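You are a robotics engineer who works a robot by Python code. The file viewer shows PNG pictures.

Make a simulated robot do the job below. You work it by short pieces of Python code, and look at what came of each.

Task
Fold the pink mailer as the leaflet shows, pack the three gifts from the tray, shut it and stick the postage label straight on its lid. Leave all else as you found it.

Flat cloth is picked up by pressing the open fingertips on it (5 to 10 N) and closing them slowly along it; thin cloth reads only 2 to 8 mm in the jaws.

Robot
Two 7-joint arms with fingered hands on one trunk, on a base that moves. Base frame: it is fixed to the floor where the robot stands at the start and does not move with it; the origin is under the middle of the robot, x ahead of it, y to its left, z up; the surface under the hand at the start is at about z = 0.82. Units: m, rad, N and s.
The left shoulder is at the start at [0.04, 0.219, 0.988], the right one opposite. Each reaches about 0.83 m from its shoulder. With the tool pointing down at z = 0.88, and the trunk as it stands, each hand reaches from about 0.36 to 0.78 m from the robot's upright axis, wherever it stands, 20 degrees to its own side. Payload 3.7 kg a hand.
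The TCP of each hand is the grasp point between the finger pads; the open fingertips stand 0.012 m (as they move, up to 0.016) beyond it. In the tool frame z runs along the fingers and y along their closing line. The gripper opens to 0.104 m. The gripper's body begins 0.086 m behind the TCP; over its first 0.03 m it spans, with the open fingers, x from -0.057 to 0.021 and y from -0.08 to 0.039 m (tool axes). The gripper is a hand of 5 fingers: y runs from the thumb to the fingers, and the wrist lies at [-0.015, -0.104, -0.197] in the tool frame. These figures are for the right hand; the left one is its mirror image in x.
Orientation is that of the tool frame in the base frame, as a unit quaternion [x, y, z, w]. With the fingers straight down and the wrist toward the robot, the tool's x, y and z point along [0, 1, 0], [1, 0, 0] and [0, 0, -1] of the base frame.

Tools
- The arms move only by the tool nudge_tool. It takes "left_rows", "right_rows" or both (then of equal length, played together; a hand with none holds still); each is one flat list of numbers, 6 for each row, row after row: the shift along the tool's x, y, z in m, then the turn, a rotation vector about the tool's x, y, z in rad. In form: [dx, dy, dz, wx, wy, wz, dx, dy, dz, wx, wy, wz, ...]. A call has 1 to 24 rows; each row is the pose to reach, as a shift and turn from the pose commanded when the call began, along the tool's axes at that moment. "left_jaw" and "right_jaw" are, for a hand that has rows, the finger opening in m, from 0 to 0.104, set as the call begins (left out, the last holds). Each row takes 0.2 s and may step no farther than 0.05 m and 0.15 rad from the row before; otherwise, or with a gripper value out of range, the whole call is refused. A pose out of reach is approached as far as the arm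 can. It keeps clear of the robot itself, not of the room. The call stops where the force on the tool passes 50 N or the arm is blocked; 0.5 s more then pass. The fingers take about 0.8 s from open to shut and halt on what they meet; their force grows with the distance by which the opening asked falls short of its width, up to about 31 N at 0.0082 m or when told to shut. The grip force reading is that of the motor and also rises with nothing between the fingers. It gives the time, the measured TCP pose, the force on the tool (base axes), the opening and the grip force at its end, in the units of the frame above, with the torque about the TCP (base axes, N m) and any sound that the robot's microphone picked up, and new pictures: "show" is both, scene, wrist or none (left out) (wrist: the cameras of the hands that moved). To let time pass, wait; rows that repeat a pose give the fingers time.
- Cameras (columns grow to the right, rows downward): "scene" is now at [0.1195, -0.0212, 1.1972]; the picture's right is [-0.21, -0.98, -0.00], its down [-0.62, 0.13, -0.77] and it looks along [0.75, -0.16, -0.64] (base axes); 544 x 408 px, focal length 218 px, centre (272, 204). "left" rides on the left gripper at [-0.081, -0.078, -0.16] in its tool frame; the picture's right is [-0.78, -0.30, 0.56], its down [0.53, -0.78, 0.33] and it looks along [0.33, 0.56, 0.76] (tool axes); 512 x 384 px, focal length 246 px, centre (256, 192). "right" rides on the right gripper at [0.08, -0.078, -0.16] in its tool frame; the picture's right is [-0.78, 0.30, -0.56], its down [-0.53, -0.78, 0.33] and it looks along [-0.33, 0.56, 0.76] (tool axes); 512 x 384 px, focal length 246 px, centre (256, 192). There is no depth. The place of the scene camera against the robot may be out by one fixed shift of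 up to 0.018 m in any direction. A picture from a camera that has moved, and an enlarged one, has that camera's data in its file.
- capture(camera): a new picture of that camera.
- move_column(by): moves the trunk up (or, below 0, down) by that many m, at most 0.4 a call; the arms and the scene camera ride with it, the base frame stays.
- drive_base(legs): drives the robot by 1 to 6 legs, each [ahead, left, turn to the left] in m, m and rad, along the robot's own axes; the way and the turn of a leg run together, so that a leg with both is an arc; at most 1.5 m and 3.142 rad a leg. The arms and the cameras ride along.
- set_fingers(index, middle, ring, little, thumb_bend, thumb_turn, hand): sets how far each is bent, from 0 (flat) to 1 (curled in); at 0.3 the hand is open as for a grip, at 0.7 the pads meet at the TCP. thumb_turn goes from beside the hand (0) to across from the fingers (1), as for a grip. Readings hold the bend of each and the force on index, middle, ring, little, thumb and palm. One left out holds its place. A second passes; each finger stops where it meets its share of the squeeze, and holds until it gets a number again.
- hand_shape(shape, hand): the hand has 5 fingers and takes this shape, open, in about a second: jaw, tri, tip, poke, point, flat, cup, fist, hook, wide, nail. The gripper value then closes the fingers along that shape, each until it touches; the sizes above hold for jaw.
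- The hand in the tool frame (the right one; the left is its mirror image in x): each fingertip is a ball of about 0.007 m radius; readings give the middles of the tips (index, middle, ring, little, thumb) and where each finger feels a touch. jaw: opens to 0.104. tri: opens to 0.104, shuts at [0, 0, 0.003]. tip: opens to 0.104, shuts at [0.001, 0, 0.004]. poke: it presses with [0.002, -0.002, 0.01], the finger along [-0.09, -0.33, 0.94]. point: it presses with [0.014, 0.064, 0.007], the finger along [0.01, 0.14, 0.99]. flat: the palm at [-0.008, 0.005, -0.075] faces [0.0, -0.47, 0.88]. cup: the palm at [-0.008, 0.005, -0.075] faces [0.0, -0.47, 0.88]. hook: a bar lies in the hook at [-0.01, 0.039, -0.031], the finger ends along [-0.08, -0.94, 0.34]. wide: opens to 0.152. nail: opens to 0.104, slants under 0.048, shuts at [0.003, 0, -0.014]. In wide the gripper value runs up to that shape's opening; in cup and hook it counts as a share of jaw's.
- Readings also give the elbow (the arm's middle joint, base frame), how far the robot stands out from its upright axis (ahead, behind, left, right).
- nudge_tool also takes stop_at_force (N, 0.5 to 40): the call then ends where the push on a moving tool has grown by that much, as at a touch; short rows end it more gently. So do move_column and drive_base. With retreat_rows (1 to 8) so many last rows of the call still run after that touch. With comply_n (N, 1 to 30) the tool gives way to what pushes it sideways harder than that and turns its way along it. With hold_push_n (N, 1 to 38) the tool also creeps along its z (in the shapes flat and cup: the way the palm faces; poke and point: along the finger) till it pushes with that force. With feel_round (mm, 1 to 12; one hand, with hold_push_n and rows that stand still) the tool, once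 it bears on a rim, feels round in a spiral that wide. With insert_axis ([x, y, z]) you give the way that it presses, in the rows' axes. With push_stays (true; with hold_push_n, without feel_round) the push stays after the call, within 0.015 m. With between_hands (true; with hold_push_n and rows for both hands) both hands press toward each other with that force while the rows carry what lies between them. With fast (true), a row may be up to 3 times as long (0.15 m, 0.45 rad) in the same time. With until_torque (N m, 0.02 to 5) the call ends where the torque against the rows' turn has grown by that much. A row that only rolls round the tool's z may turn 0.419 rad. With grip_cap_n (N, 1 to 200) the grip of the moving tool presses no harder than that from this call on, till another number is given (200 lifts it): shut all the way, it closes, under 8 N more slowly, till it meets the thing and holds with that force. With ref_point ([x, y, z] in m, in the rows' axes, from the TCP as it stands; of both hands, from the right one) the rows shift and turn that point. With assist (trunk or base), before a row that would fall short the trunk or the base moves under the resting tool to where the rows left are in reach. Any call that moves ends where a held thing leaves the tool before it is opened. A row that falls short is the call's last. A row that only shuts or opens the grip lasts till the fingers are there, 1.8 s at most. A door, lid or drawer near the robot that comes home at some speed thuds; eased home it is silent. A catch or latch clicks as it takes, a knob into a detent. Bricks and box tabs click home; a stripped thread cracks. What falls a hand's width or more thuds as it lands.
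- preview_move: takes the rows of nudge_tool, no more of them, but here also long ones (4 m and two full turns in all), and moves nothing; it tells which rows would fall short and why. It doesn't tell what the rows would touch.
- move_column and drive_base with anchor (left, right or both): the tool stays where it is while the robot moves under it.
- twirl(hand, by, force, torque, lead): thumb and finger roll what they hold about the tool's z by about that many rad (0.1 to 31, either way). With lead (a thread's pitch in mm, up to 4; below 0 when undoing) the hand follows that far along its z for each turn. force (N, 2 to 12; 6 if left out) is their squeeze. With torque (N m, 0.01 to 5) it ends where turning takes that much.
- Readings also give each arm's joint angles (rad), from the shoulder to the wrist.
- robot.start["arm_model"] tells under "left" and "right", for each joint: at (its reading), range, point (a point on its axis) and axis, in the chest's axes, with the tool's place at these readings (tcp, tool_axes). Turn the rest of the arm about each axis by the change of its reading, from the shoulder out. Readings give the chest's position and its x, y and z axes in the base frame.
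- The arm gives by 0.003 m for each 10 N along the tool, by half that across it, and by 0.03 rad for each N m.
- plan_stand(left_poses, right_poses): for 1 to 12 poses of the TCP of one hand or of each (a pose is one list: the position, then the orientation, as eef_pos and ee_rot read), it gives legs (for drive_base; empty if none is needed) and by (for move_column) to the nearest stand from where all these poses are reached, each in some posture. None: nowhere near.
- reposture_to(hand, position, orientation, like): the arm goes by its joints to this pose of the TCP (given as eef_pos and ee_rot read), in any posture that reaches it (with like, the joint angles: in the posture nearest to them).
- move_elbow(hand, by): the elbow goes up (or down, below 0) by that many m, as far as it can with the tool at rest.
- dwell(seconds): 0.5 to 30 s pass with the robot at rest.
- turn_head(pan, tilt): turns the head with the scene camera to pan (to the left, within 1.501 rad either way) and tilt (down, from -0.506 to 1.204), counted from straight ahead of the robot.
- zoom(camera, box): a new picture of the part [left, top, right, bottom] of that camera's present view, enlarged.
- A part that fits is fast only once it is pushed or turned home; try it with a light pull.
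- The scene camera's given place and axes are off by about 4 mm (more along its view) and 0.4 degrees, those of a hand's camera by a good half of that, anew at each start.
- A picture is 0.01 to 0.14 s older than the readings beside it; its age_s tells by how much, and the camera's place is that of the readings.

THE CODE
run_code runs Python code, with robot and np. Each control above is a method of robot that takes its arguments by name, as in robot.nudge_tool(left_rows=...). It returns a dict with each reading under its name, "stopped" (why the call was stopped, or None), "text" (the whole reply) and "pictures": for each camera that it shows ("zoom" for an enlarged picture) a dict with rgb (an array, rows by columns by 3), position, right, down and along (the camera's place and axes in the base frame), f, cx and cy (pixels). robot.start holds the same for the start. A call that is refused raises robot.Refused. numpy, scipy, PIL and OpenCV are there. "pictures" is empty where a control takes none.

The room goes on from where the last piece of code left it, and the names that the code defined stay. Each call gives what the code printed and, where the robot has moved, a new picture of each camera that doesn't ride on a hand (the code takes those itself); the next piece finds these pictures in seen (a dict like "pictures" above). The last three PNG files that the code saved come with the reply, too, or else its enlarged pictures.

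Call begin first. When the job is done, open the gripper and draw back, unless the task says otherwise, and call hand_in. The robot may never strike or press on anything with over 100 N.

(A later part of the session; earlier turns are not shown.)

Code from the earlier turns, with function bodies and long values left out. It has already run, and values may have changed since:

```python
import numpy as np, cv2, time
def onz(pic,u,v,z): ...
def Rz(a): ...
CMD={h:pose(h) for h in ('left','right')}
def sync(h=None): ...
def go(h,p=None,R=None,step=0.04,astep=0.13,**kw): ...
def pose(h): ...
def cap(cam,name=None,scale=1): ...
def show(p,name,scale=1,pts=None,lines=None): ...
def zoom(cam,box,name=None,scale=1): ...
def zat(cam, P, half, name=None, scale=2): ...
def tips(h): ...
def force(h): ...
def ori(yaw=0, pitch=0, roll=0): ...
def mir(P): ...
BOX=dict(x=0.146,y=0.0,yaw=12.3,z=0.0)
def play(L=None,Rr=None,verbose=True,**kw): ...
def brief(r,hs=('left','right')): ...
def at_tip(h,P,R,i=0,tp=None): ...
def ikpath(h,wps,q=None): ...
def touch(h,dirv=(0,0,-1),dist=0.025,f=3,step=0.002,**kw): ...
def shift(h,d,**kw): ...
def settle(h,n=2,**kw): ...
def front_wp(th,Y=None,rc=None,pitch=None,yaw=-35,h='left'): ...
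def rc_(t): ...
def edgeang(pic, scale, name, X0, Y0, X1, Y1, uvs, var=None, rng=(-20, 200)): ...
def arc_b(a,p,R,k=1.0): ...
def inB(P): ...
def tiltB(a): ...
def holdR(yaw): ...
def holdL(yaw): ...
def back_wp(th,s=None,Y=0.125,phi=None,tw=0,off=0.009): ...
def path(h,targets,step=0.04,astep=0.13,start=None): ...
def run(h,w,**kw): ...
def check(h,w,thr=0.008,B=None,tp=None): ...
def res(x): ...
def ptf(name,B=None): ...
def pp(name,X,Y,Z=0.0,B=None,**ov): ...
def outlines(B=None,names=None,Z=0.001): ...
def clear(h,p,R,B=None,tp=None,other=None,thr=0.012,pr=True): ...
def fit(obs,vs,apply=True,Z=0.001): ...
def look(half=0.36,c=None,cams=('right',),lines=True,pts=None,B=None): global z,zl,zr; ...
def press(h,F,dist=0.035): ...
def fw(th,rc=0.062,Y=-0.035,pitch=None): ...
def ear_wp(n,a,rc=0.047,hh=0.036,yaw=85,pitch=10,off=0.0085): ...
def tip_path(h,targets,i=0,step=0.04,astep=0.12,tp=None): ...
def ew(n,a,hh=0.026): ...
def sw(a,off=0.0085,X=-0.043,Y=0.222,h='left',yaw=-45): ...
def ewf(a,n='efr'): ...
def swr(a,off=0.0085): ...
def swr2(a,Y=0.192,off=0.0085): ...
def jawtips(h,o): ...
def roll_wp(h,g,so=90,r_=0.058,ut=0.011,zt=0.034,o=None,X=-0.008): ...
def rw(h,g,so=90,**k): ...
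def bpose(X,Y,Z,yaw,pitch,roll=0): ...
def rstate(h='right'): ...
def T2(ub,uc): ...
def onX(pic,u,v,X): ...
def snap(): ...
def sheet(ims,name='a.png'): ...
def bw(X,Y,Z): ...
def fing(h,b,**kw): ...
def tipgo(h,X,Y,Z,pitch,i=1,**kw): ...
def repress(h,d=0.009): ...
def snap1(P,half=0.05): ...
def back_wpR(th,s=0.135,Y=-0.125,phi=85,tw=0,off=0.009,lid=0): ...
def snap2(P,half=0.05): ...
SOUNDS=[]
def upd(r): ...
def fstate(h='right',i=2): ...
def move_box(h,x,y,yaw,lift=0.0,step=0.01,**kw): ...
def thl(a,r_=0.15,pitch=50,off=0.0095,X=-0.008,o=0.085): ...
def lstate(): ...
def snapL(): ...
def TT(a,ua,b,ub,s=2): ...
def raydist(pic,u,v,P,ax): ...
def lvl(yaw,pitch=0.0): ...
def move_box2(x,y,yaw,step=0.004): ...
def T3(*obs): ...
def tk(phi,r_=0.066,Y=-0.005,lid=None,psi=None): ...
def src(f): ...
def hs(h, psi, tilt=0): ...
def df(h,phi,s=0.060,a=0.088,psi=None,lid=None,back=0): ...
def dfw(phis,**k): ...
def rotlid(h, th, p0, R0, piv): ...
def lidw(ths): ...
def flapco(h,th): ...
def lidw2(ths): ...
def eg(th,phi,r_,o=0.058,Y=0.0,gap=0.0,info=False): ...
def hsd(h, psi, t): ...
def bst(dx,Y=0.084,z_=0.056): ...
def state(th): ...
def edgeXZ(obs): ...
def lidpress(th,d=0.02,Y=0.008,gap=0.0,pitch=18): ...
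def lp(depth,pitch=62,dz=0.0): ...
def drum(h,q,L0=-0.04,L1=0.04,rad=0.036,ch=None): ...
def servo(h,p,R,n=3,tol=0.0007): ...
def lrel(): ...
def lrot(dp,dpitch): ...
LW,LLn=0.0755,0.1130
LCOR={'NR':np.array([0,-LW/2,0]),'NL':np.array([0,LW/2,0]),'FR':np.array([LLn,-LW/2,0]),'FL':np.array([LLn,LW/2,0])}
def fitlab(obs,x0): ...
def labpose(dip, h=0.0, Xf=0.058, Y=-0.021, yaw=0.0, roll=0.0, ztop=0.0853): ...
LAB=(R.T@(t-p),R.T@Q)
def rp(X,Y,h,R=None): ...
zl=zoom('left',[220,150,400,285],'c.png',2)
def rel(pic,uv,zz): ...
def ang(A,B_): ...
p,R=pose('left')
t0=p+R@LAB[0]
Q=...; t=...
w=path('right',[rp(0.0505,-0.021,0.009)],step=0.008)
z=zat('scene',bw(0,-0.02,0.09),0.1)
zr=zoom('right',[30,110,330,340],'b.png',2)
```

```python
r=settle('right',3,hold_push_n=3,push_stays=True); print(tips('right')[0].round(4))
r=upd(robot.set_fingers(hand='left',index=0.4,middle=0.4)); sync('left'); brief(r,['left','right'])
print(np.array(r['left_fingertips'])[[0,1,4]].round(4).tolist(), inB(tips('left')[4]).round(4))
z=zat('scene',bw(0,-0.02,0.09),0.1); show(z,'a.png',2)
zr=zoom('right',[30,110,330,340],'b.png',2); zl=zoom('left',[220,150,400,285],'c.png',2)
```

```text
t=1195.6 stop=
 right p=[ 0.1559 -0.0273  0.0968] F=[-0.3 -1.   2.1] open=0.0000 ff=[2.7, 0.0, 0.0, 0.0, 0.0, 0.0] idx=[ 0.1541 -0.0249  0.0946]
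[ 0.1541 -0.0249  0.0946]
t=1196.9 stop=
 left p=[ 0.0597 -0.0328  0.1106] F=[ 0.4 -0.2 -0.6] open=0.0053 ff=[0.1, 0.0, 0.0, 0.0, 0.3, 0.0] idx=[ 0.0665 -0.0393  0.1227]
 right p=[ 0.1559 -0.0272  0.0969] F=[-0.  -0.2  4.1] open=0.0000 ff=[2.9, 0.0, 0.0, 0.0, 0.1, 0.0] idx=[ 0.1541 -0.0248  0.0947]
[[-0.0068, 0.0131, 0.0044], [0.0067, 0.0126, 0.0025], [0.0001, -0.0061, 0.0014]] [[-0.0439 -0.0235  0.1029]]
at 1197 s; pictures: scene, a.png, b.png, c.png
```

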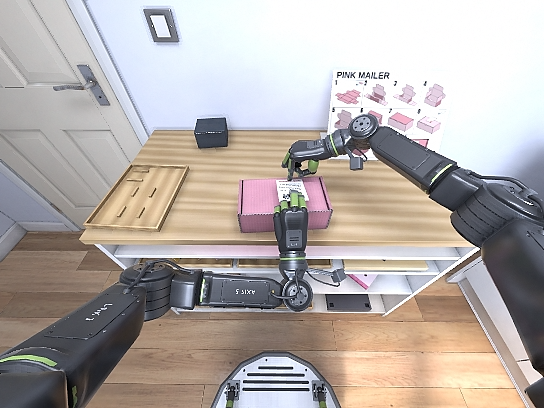

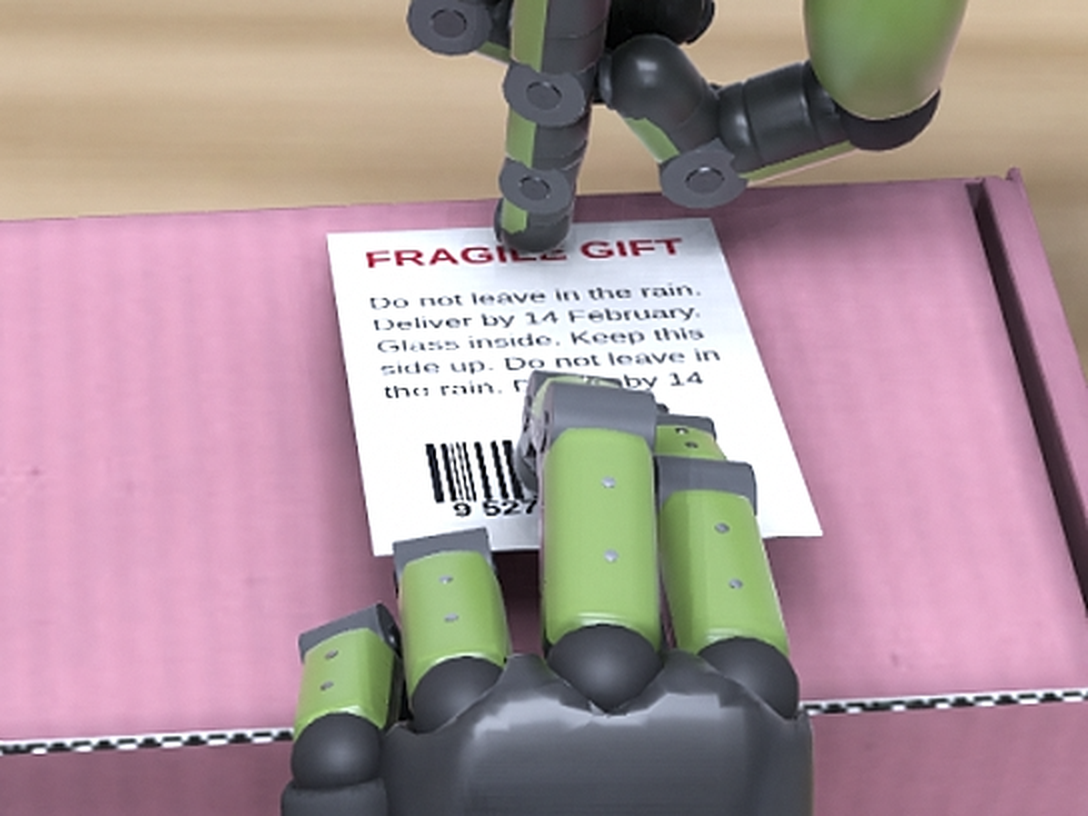

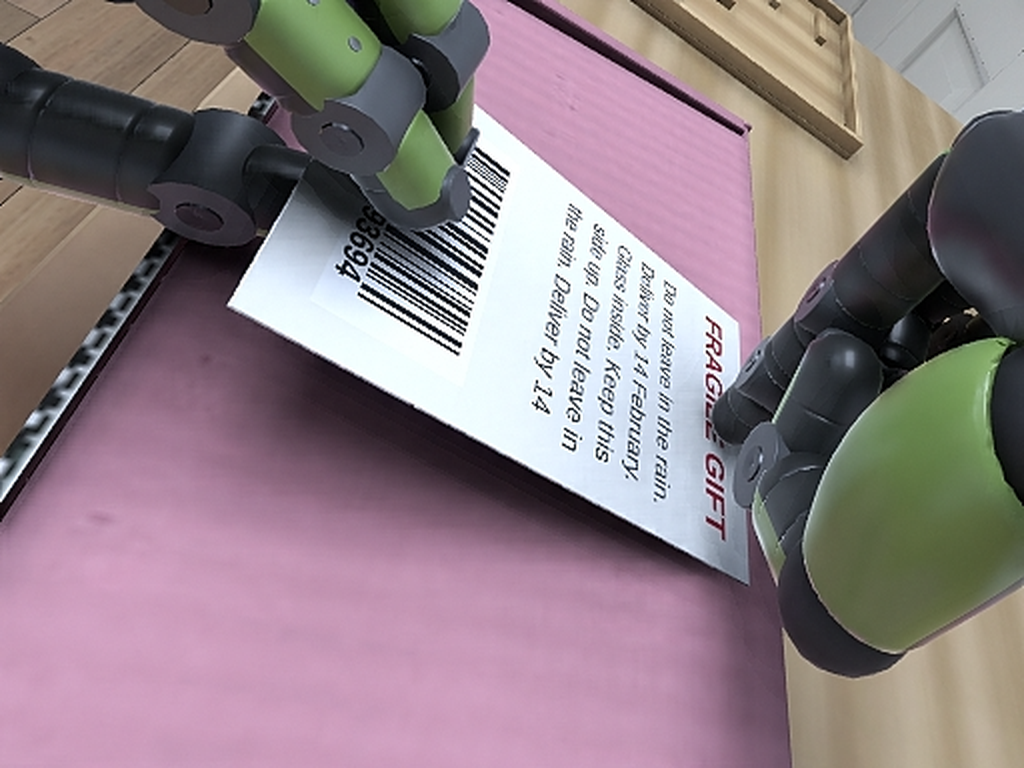

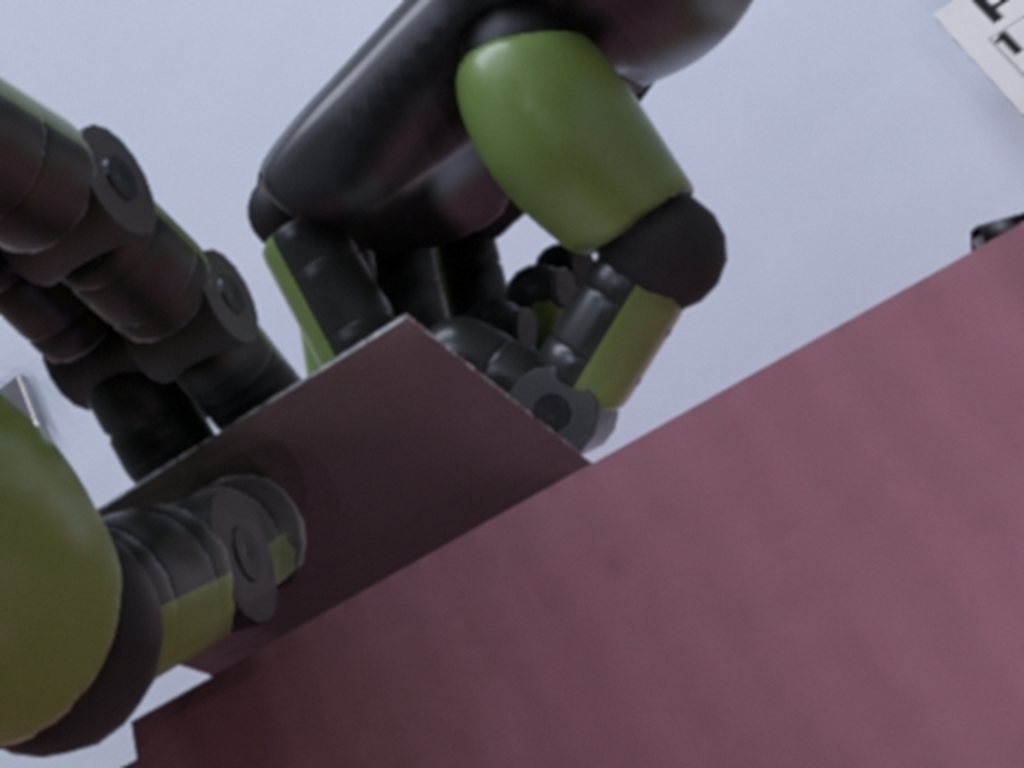

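```python
p0_,R0_=CMD['left']; Xb_=Rz(BOX['yaw'])@np.array([1.,0,0])
w=path('left',[(p0_+Xb_*dx+[0,0,dz],R0_) for dx,dz in [(-0.006,-0.001),(-0.012,-0.0035),(-0.016,-0.006)]],step=0.002)
r=run('left',w+[w[-1]]); brief(r,['right']); print(inB(tips('left')[4]).round(4))
zr=zoom('right',[30,110,330,340],'c.png',2)
if not r['bad']:
    w=path('left',[(p0_+Xb_*dx+[0,0,dz],R0_) for dx,dz in [(-0.02,-0.007),(-0.026,-0.007),(-0.036,-0.005)]],step=0.0015)
    r=run('left',w+[w[-1]]); brief(r,['right']); print(inB(tips('left')[4]).round(4))
z=zat('scene',bw(0,-0.02,0.09),0.1); show(z,'a.png',2)
zr=zoom('right',[30,110,330,340],'b.png',2)
```

```text
t=1199.9 stop=
 left p=[ 0.043  -0.0335  0.1059] F=[-0.6  0.8 -0.5] open=0.0328 ff=[0.1, 0.0, 0.0, 0.1, 0.3, 0.0] idx=[ 0.0551 -0.0444  0.1443]
t=1199.9 stop=
 right p=[ 0.1549 -0.03    0.0972] F=[ 0.3 -0.9  3.2] open=0.0000 ff=[3.4, 0.0, 0.0, 0.1, 0.0, 0.1] idx=[ 0.1536 -0.0265  0.0946]
[[-0.0605 -0.0231  0.0982]]
t=1203.8 stop=
 left p=[ 0.0241 -0.0345  0.1071] F=[-0.  -0.2  0. ] open=0.0379 ff=[0.1, 0.0, 0.1, 0.0, 0.0, 0.0] idx=[ 0.0361 -0.0406  0.1515]
t=1203.8 stop=
 right p=[ 0.1557 -0.0281  0.0944] F=[-0.5  0.8  2.6] open=0.0000 ff=[2.9, 0.0, 0.1, 0.0, 0.1, 0.0] idx=[ 0.1541 -0.0266  0.0917]
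[[-0.0795 -0.0227  0.0994]]
at 1204 s; pictures: scene, c.png, a.png, b.png
```

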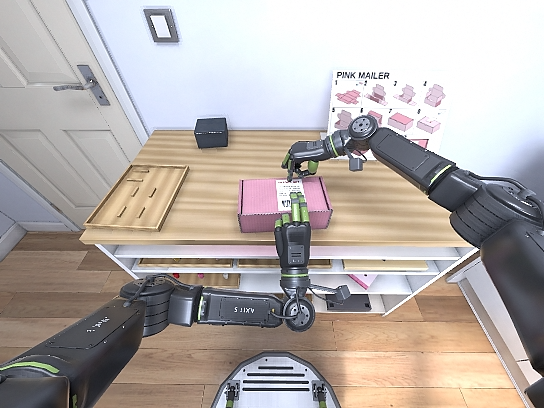

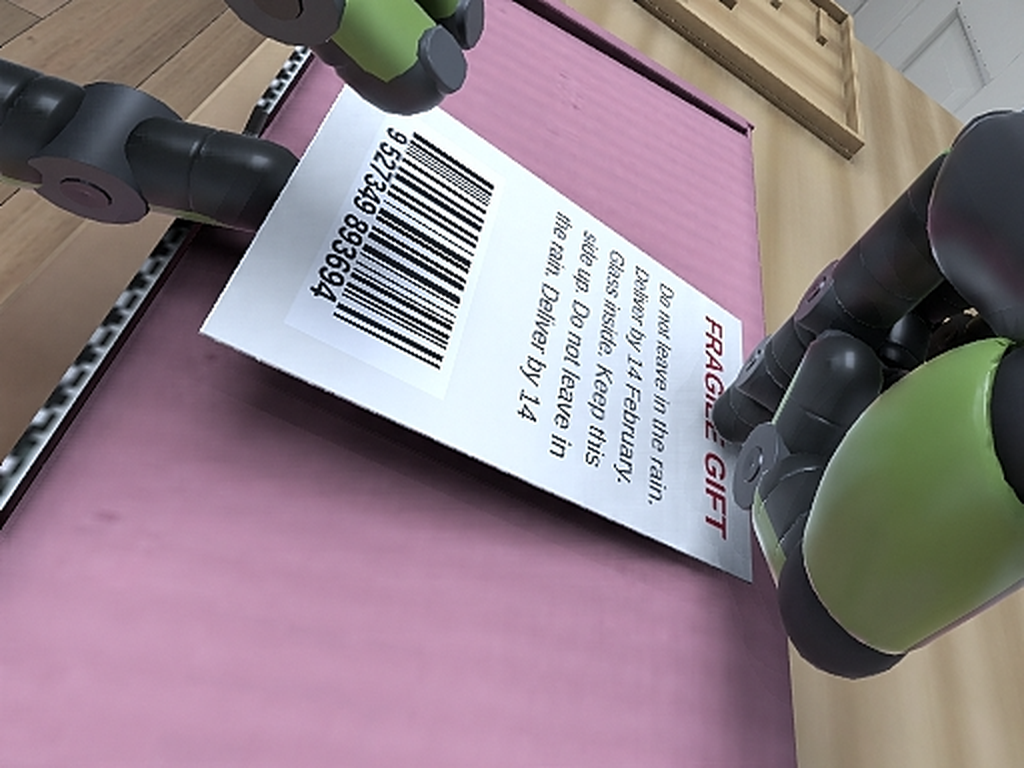

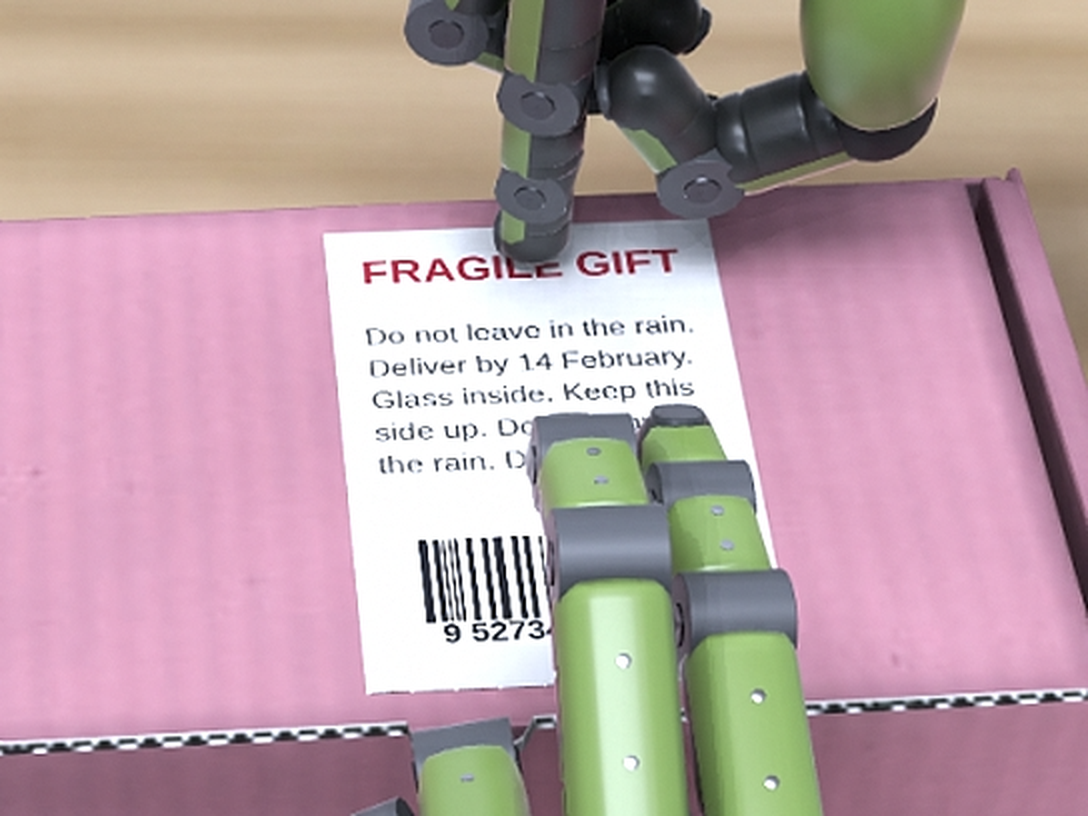

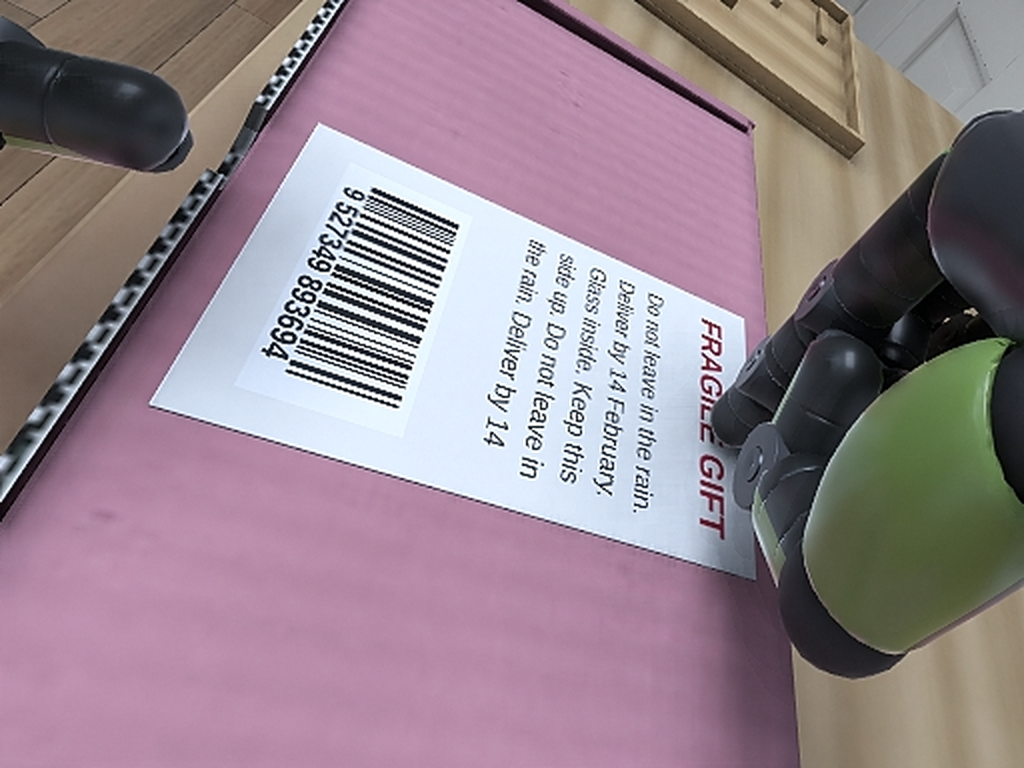

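```python
for nm,pic,a,za,b,zb in [('label far',zr,(744,319),0.0853,(756,578),0.0853),('label near',zr,(319,123),0.0828,(149,404),0.0828),('lid back',zr,(753,132),0.0845,(799,760),0.0845),('lid front',zr,(352,2),0.0825,(3,522),0.0825)]:
    A,B_=rel(pic,a,za),rel(pic,b,zb); print(nm,A.round(4),B_.round(4),'%.2f'%ang(A,B_))
p,R=CMD['left']
w=path('left',[(p+[-0.01,0.0,0.03],R),([0.05,0.1,0.2],ori(0,70)),([0.12,0.25,0.2],ori(-10,55))],step=0.025); check('left',w)
r=run('left',w); brief(r,['right'])
sync('right')
def dab(X,Y,F=9,hold=3):
    p,R=CMD['right']
    r=go('right',p+[0,0,0.008],R,step=0.004,verbose=False)
    if r['bad']: return r
    zl_=-(0.05-X)*0.024
    r=go('right',*rp(X,Y,0.007+zl_),step=0.02,verbose=False); r=go('right',*rp(X,Y,0.002+zl_),step=0.003,verbose=False); r=settle('right',1,verbose=False)
    r=settle('right',6,hold_push_n=F,verbose=False); r=upd(robot.dwell(seconds=1.0))
    print('pressed at',inB(tips('right')[0]).round(4),r['right_finger forces'][0],force('right').round(1)); r['bad']=False
    sync('right'); return r
if not r['bad']: r=dab(0.0,-0.021)
z=zat('scene',bw(0,-0.02,0.09),0.1); show(z,'a.png',2)
```

```text
label far [0.0577 0.0182 0.0838] [ 0.0581 -0.0572  0.0838] 0.25
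label near [-0.0563  0.0161  0.0813] [-0.0565 -0.0588  0.0813] -0.11
lid back [0.0665 0.1183 0.083 ] [ 0.0675 -0.0907  0.083 ] 0.26
lid front [-0.0639  0.0638  0.081 ] [-0.0637 -0.0803  0.081 ] 0.08
every row is in reach
t=1208.1 stop=
 left p=[0.1219 0.2473 0.2021] F=[-0.4 -0.1  0.4] open=0.0379 ff=[0.0, 0.0, 0.0, 0.1, 0.1, 0.1] idx=[0.1503 0.2357 0.237 ]
t=1208.1 stop=
 right p=[ 0.1549 -0.0272  0.0946] F=[-0.1 -1.   2.4] open=0.0000 ff=[2.2, 0.1, 0.0, 0.0, 0.1, 0.0] idx=[ 0.1544 -0.0226  0.0926]
pressed at [[-0.0011 -0.0264  0.0881]] 9.1 [-3.7 -0.4  9.6]
at 1215 s; pictures: scene, a.png
```

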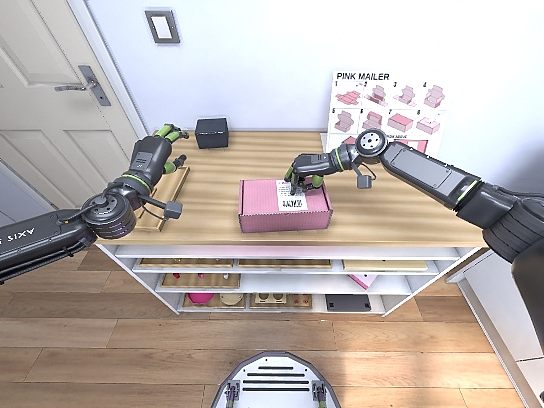

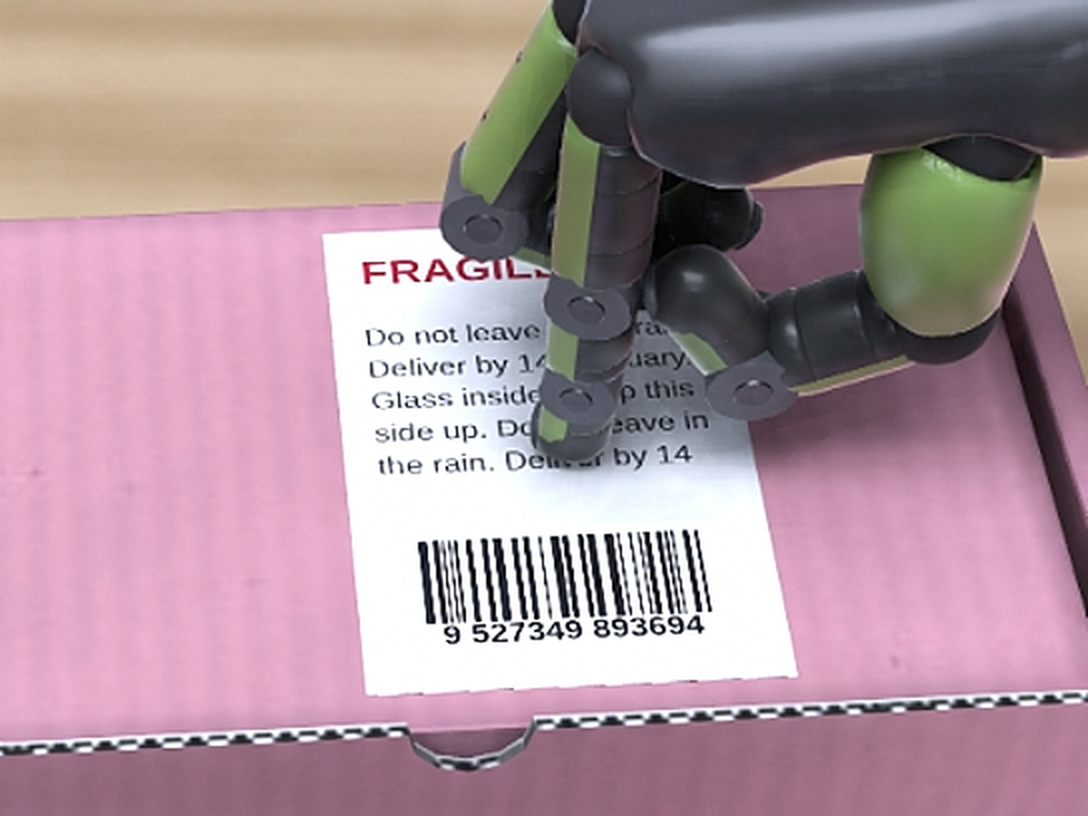

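```python
for X,Y in [(-0.043,-0.021),(-0.043,0.004),(0.0,0.004),(0.044,0.004),(0.044,-0.021),(0.044,-0.046),(0.0,-0.046),(-0.043,-0.046)]:
    r=dab(X,Y+0.002,F=8)
    if r['bad']: break
r=shift('right',[0,0,0.012],step=0.004,verbose=False); r=shift('right',[0.02,-0.02,0.04],step=0.015)
z=zat('scene',bw(0,0,0.07),0.17); show(z,'a.png',2)
zr=cap('right'); show(zr,'b.png',2)
```

```text
pressed at [[-0.0434 -0.0227  0.0866]] 7.1 [-2.5 -1.9  6.3]
pressed at [[-0.0436  0.0021  0.0867]] 8.4 [-3.7 -0.7  8.4]
pressed at [[-0.0001  0.0007  0.089 ]] 7.2 [-3.4 -1.5  7.6]
pressed at [[0.0429 0.0037 0.0912]] 7.9 [-1.1 -1.6  7.3]
pressed at [[ 0.0429 -0.0248  0.091 ]] 8.3 [0.1 2.9 8.5]
pressed at [[ 0.0399 -0.0528  0.0915]] 8.7 [-1.9 -4.   9.9]
pressed at [[-0.0009 -0.0461  0.0878]] 8.3 [-1.1 -0.4  8.5]
pressed at [[-0.0424 -0.0487  0.0877]] 8.6 [-0.5 -0.5  9. ]
t=1264.4 stop=
 right p=[ 0.0842 -0.0785  0.139 ] F=[ 0.1 -0.1 -0.2] open=0.0000 ff=[0.0, 0.0, 0.0, 0.0, 0.1, 0.1] idx=[ 0.0822 -0.0777  0.1357]
at 1264 s; pictures: scene, a.png, b.png
```

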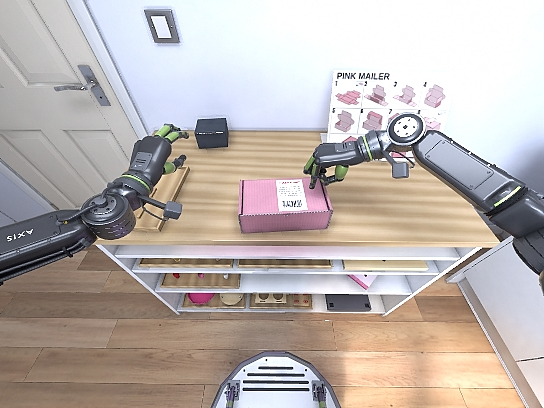

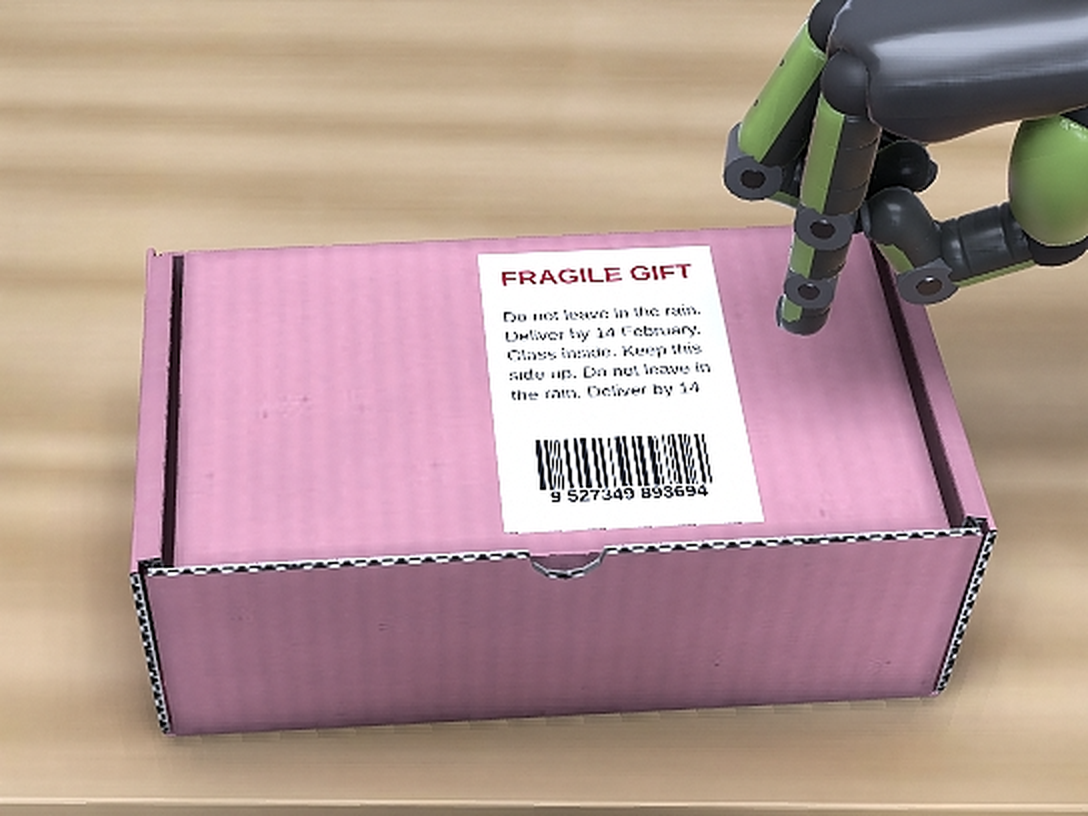

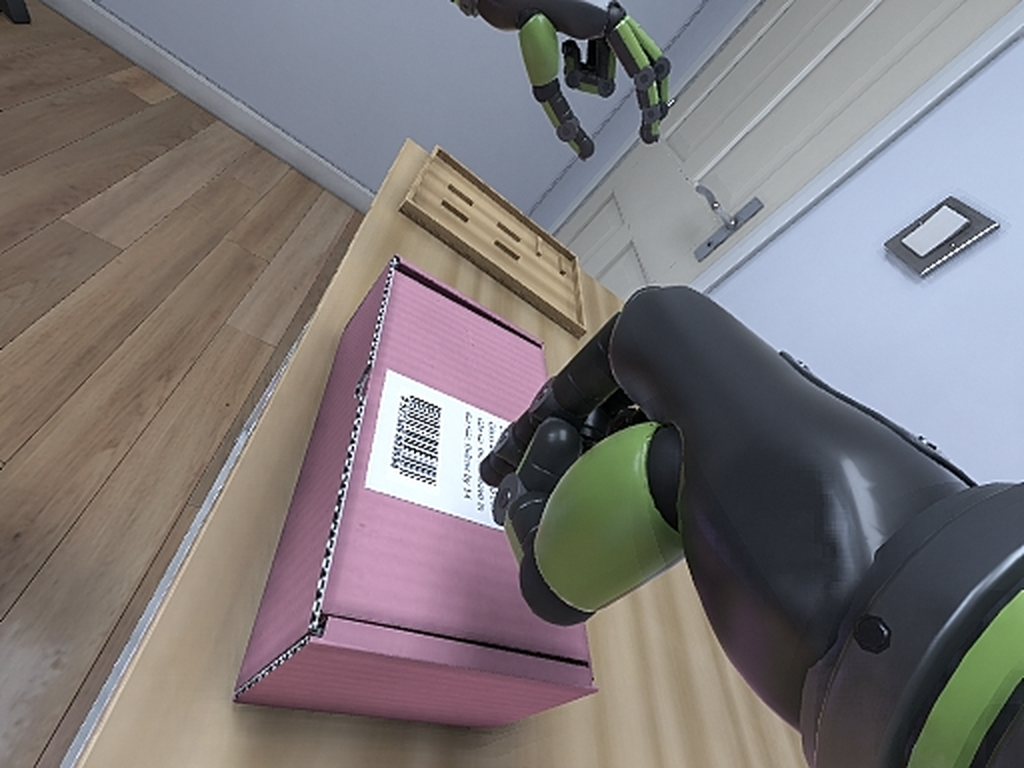

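```python
z0=z
def zl_(X): return -(0.05-X)*0.024
r=go('right',*rp(0.042,0.004,0.012),step=0.02,verbose=False); r=go('right',*rp(0.042,0.004,0.002),step=0.003,verbose=False)
r=settle('right',5,hold_push_n=5)
p0_,R0_=CMD['right']; Yb_=Rz(BOX['yaw'])@np.array([0,1.,0])
legs=[(-0.084,0,-0.002),(0,-0.024,0),(0.084,0,0.002),(0,-0.024,0),(-0.084,0,-0.002)]
for dx,dy,dz in legs:
    p,R=CMD['right']
    w=path('right',[(p+Xb_*dx+Yb_*dy+[0,0,dz],R0_)],step=0.006)
    r=run('right',w,hold_push_n=5,verbose=False); print(inB(tips('right')[0]).round(4),r['right_finger forces'][0],force('right').round(1))
    if r['bad']: break
sync('right')
r=shift('right',[0,0,0.015],step=0.004,verbose=False); r=shift('right',[0.02,-0.03,0.04],step=0.015)
z=zat('scene',bw(0,0,0.07),0.17); show(z,'a.png',2)
```

```text
t=1268.6 stop=
 right p=[ 0.1458 -0.0053  0.0949] F=[ 0.4 -0.6  4.5] open=0.0000 ff=[5.2, 0.0, 0.1, 0.0, 0.0, 0.0] idx=[ 0.1444 -0.0033  0.0917]
[[-0.0446 -0.0013  0.0874]] 4.7 [1.7 0.5 4.4]
[[-0.0429 -0.021   0.0877]] 4.5 [0.2 0.5 4. ]
[[ 0.0411 -0.0201  0.0909]] 4.1 [-2.3 -0.1  4.3]
[[ 0.0419 -0.0419  0.0894]] 4.6 [0.6 2.2 4.2]
[[-0.0405 -0.0435  0.0861]] 5.4 [1.7 0.3 5.6]
t=1284.1 stop=
 right p=[ 0.0844 -0.0886  0.1409] F=[-0.2  0.2 -0.3] open=0.0000 ff=[0.0, 0.0, 0.1, 0.0, 0.0, 0.1] idx=[ 0.0819 -0.0873  0.1382]
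at 1284 s; pictures: scene, a.png
```

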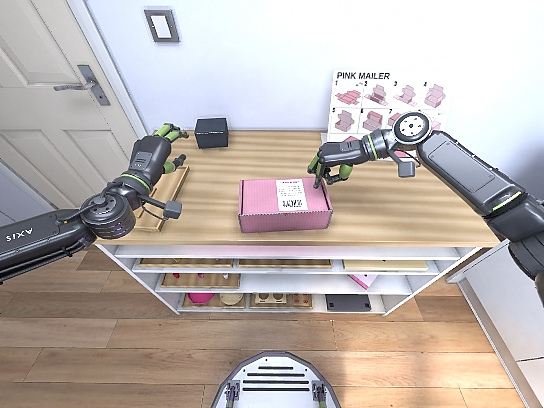

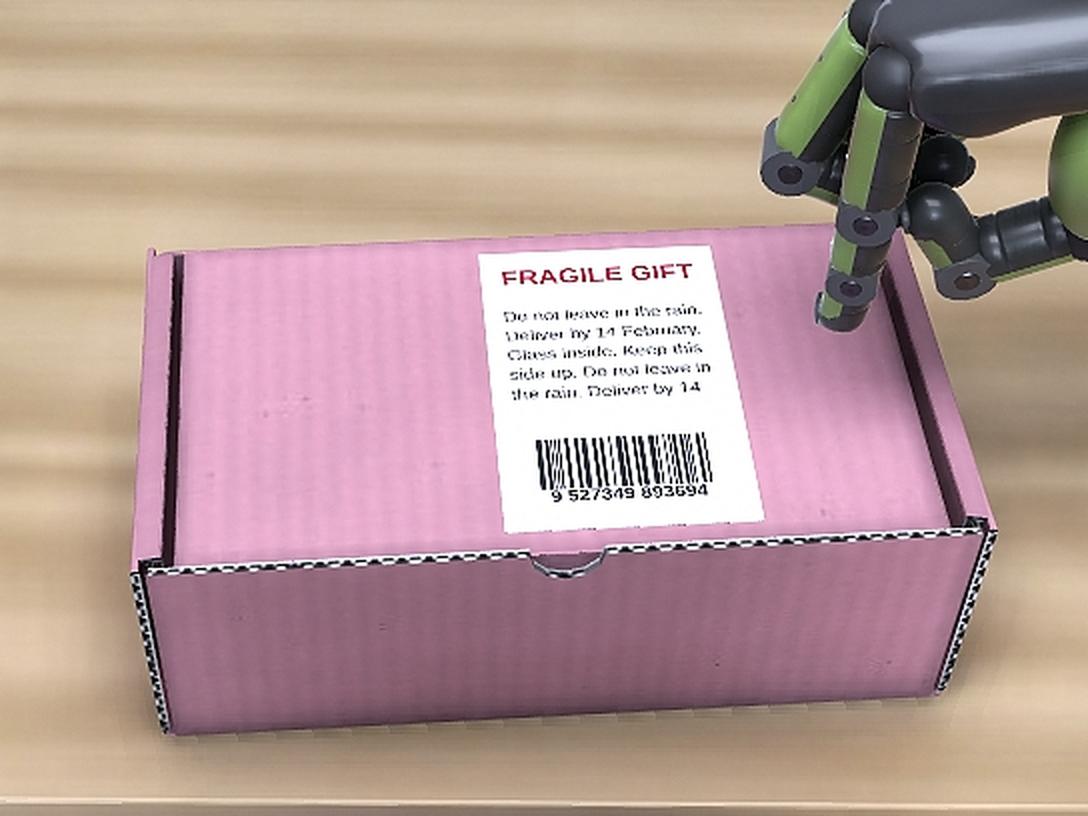

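```python
r=go('right',[0.06,-0.24,0.22],ori(60,25))
for h in ('left','right'): r=upd(robot.hand_shape(shape='jaw',hand=h))
sync()
wl=path('left',[([0.03,0.32,0.26],ori(-15,50))]); wr=path('right',[([0.0,-0.3,0.26],ori(45,30))])
check('left',wl); check('right',wr)
r=play(wl,wr,left_jaw=0.09,right_jaw=0.09)
r=upd(robot.dwell(seconds=15)); brief(r,['left','right'])
z=zat('scene',bw(0,0,0.06),0.17); show(z,'a.png',2)
zr=zat('right',bw(0,0,0.06),0.2); show(zr,'b.png',2)
z2=zoom('scene',[70,60,500,330],'c.png',2)
for nm,a,za,b,zb in []: pass
print('dispenser top corners now', [onz(z2,u/2,v/2,0.075).round(3) for u,v in []], SOUNDS)
```

```text
t=1285.5 stop=
 right p=[ 0.0587 -0.2427  0.2173] F=[-0.2  0.5 -0.5] open=0.0000 ff=[0.1, 0.0, 0.1, 0.1, 0.0, 0.0] idx=[ 0.0571 -0.2402  0.2147]
every row is in reach
every row is in reach
t=1289.5 stop=
 left p=[0.0294 0.3216 0.2607] F=[-0.1  0.3  0.3] open=0.0903 ff=[0.0, 0.0, 0.0, 0.1, 0.0, 0.0] idx=[0.0632 0.3063 0.2986]
 right p=[-0.0009 -0.297   0.2614] F=[ 0.2 -0.2 -0.5] open=0.0909 ff=[0.0, 0.0, 0.0, 0.0, 0.0, 0.0] idx=[ 0.0287 -0.2593  0.2839]
t=1304.5 stop=
 left p=[0.0294 0.3217 0.2606] F=[-1.1  0.4  0.1] open=0.0903 ff=[0.0, 0.0, 0.0, 0.0, 0.0, 0.0] idx=[0.0631 0.3064 0.2986]
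 right p=[-0.0009 -0.297   0.2614] F=[0.5 0.1 0.2] open=0.0909 ff=[0.1, 0.0, 0.1, 0.1, 0.0, 0.0] idx=[ 0.0287 -0.2593  0.2839]
dispenser top corners now [] [(822.4, 'heard: click, click'), (823.1, 'heard: click, click')]
at 1304 s; pictures: scene, a.png, b.png, c.png
```

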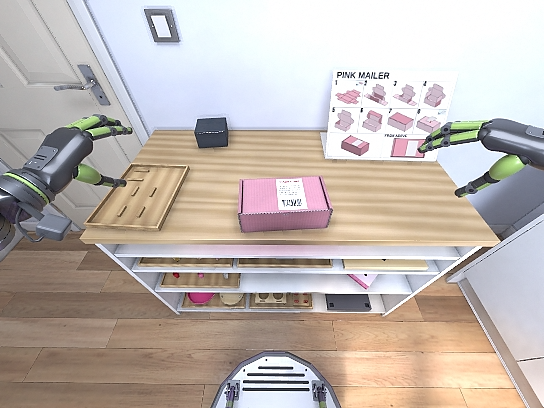

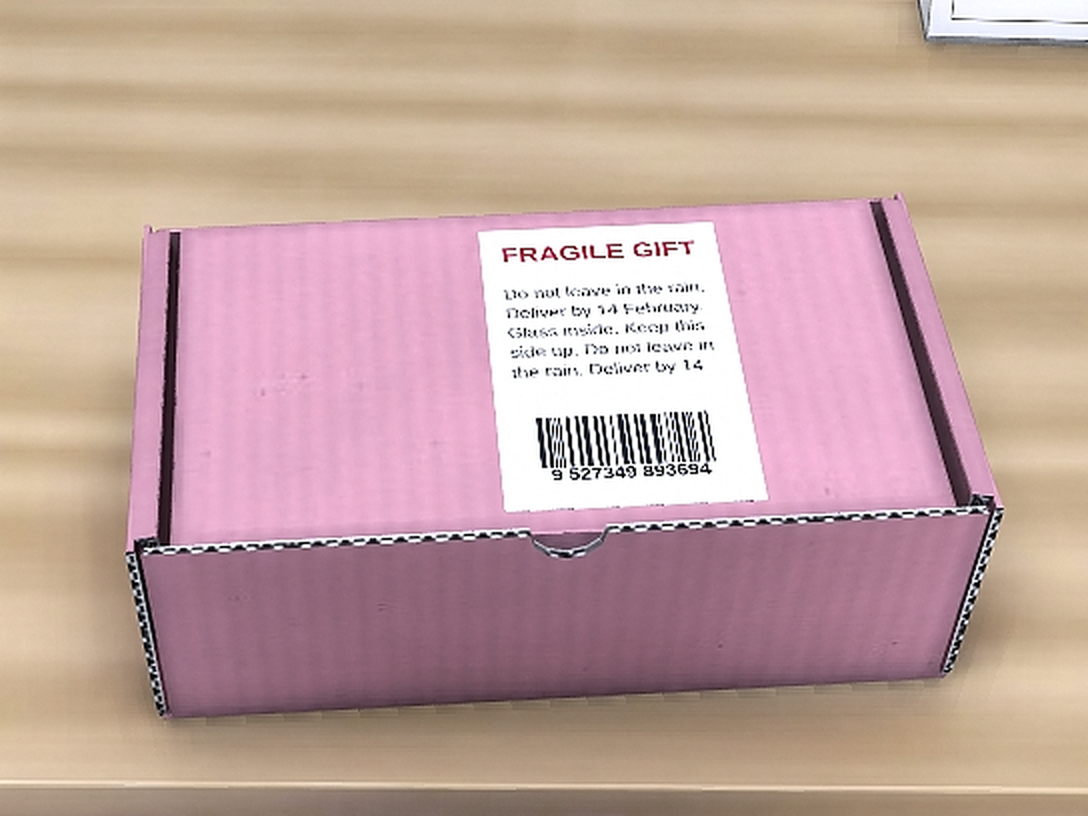

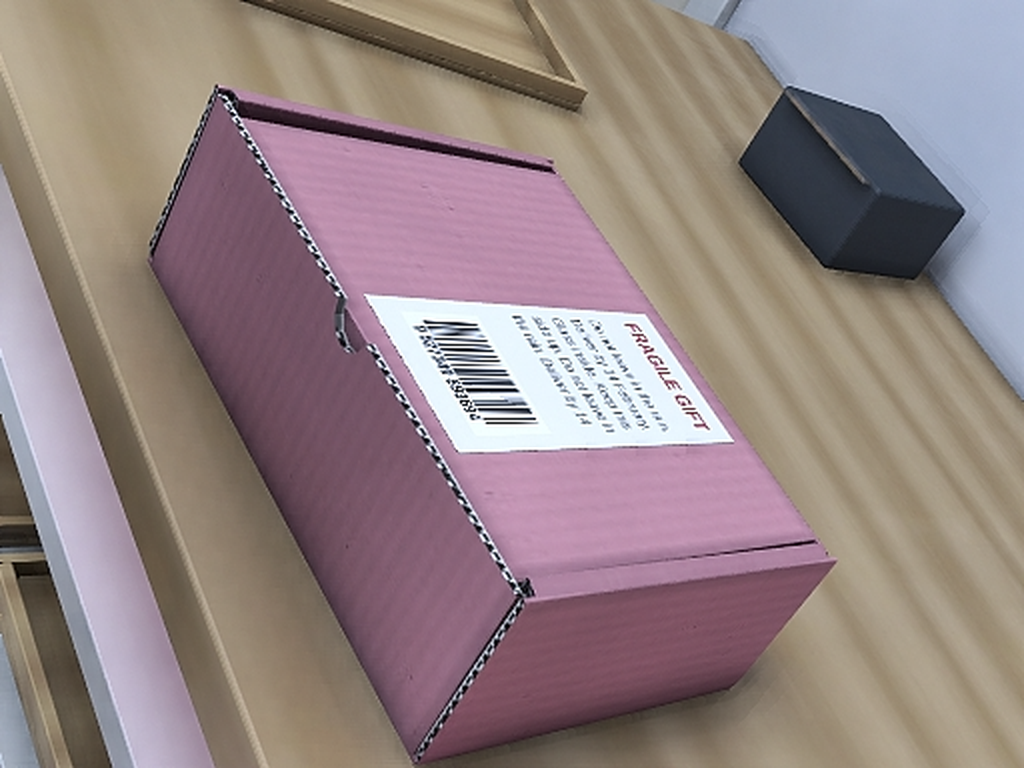

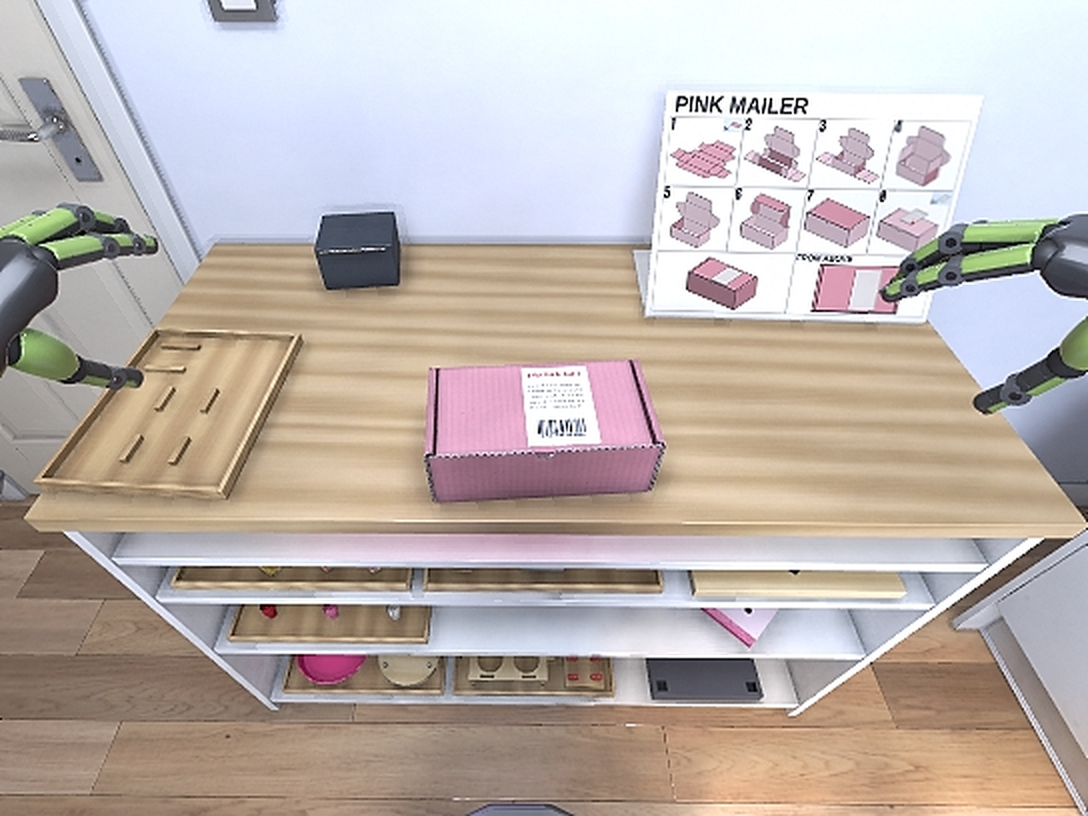

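Request:
hand_in()

```text
Handed in.
```

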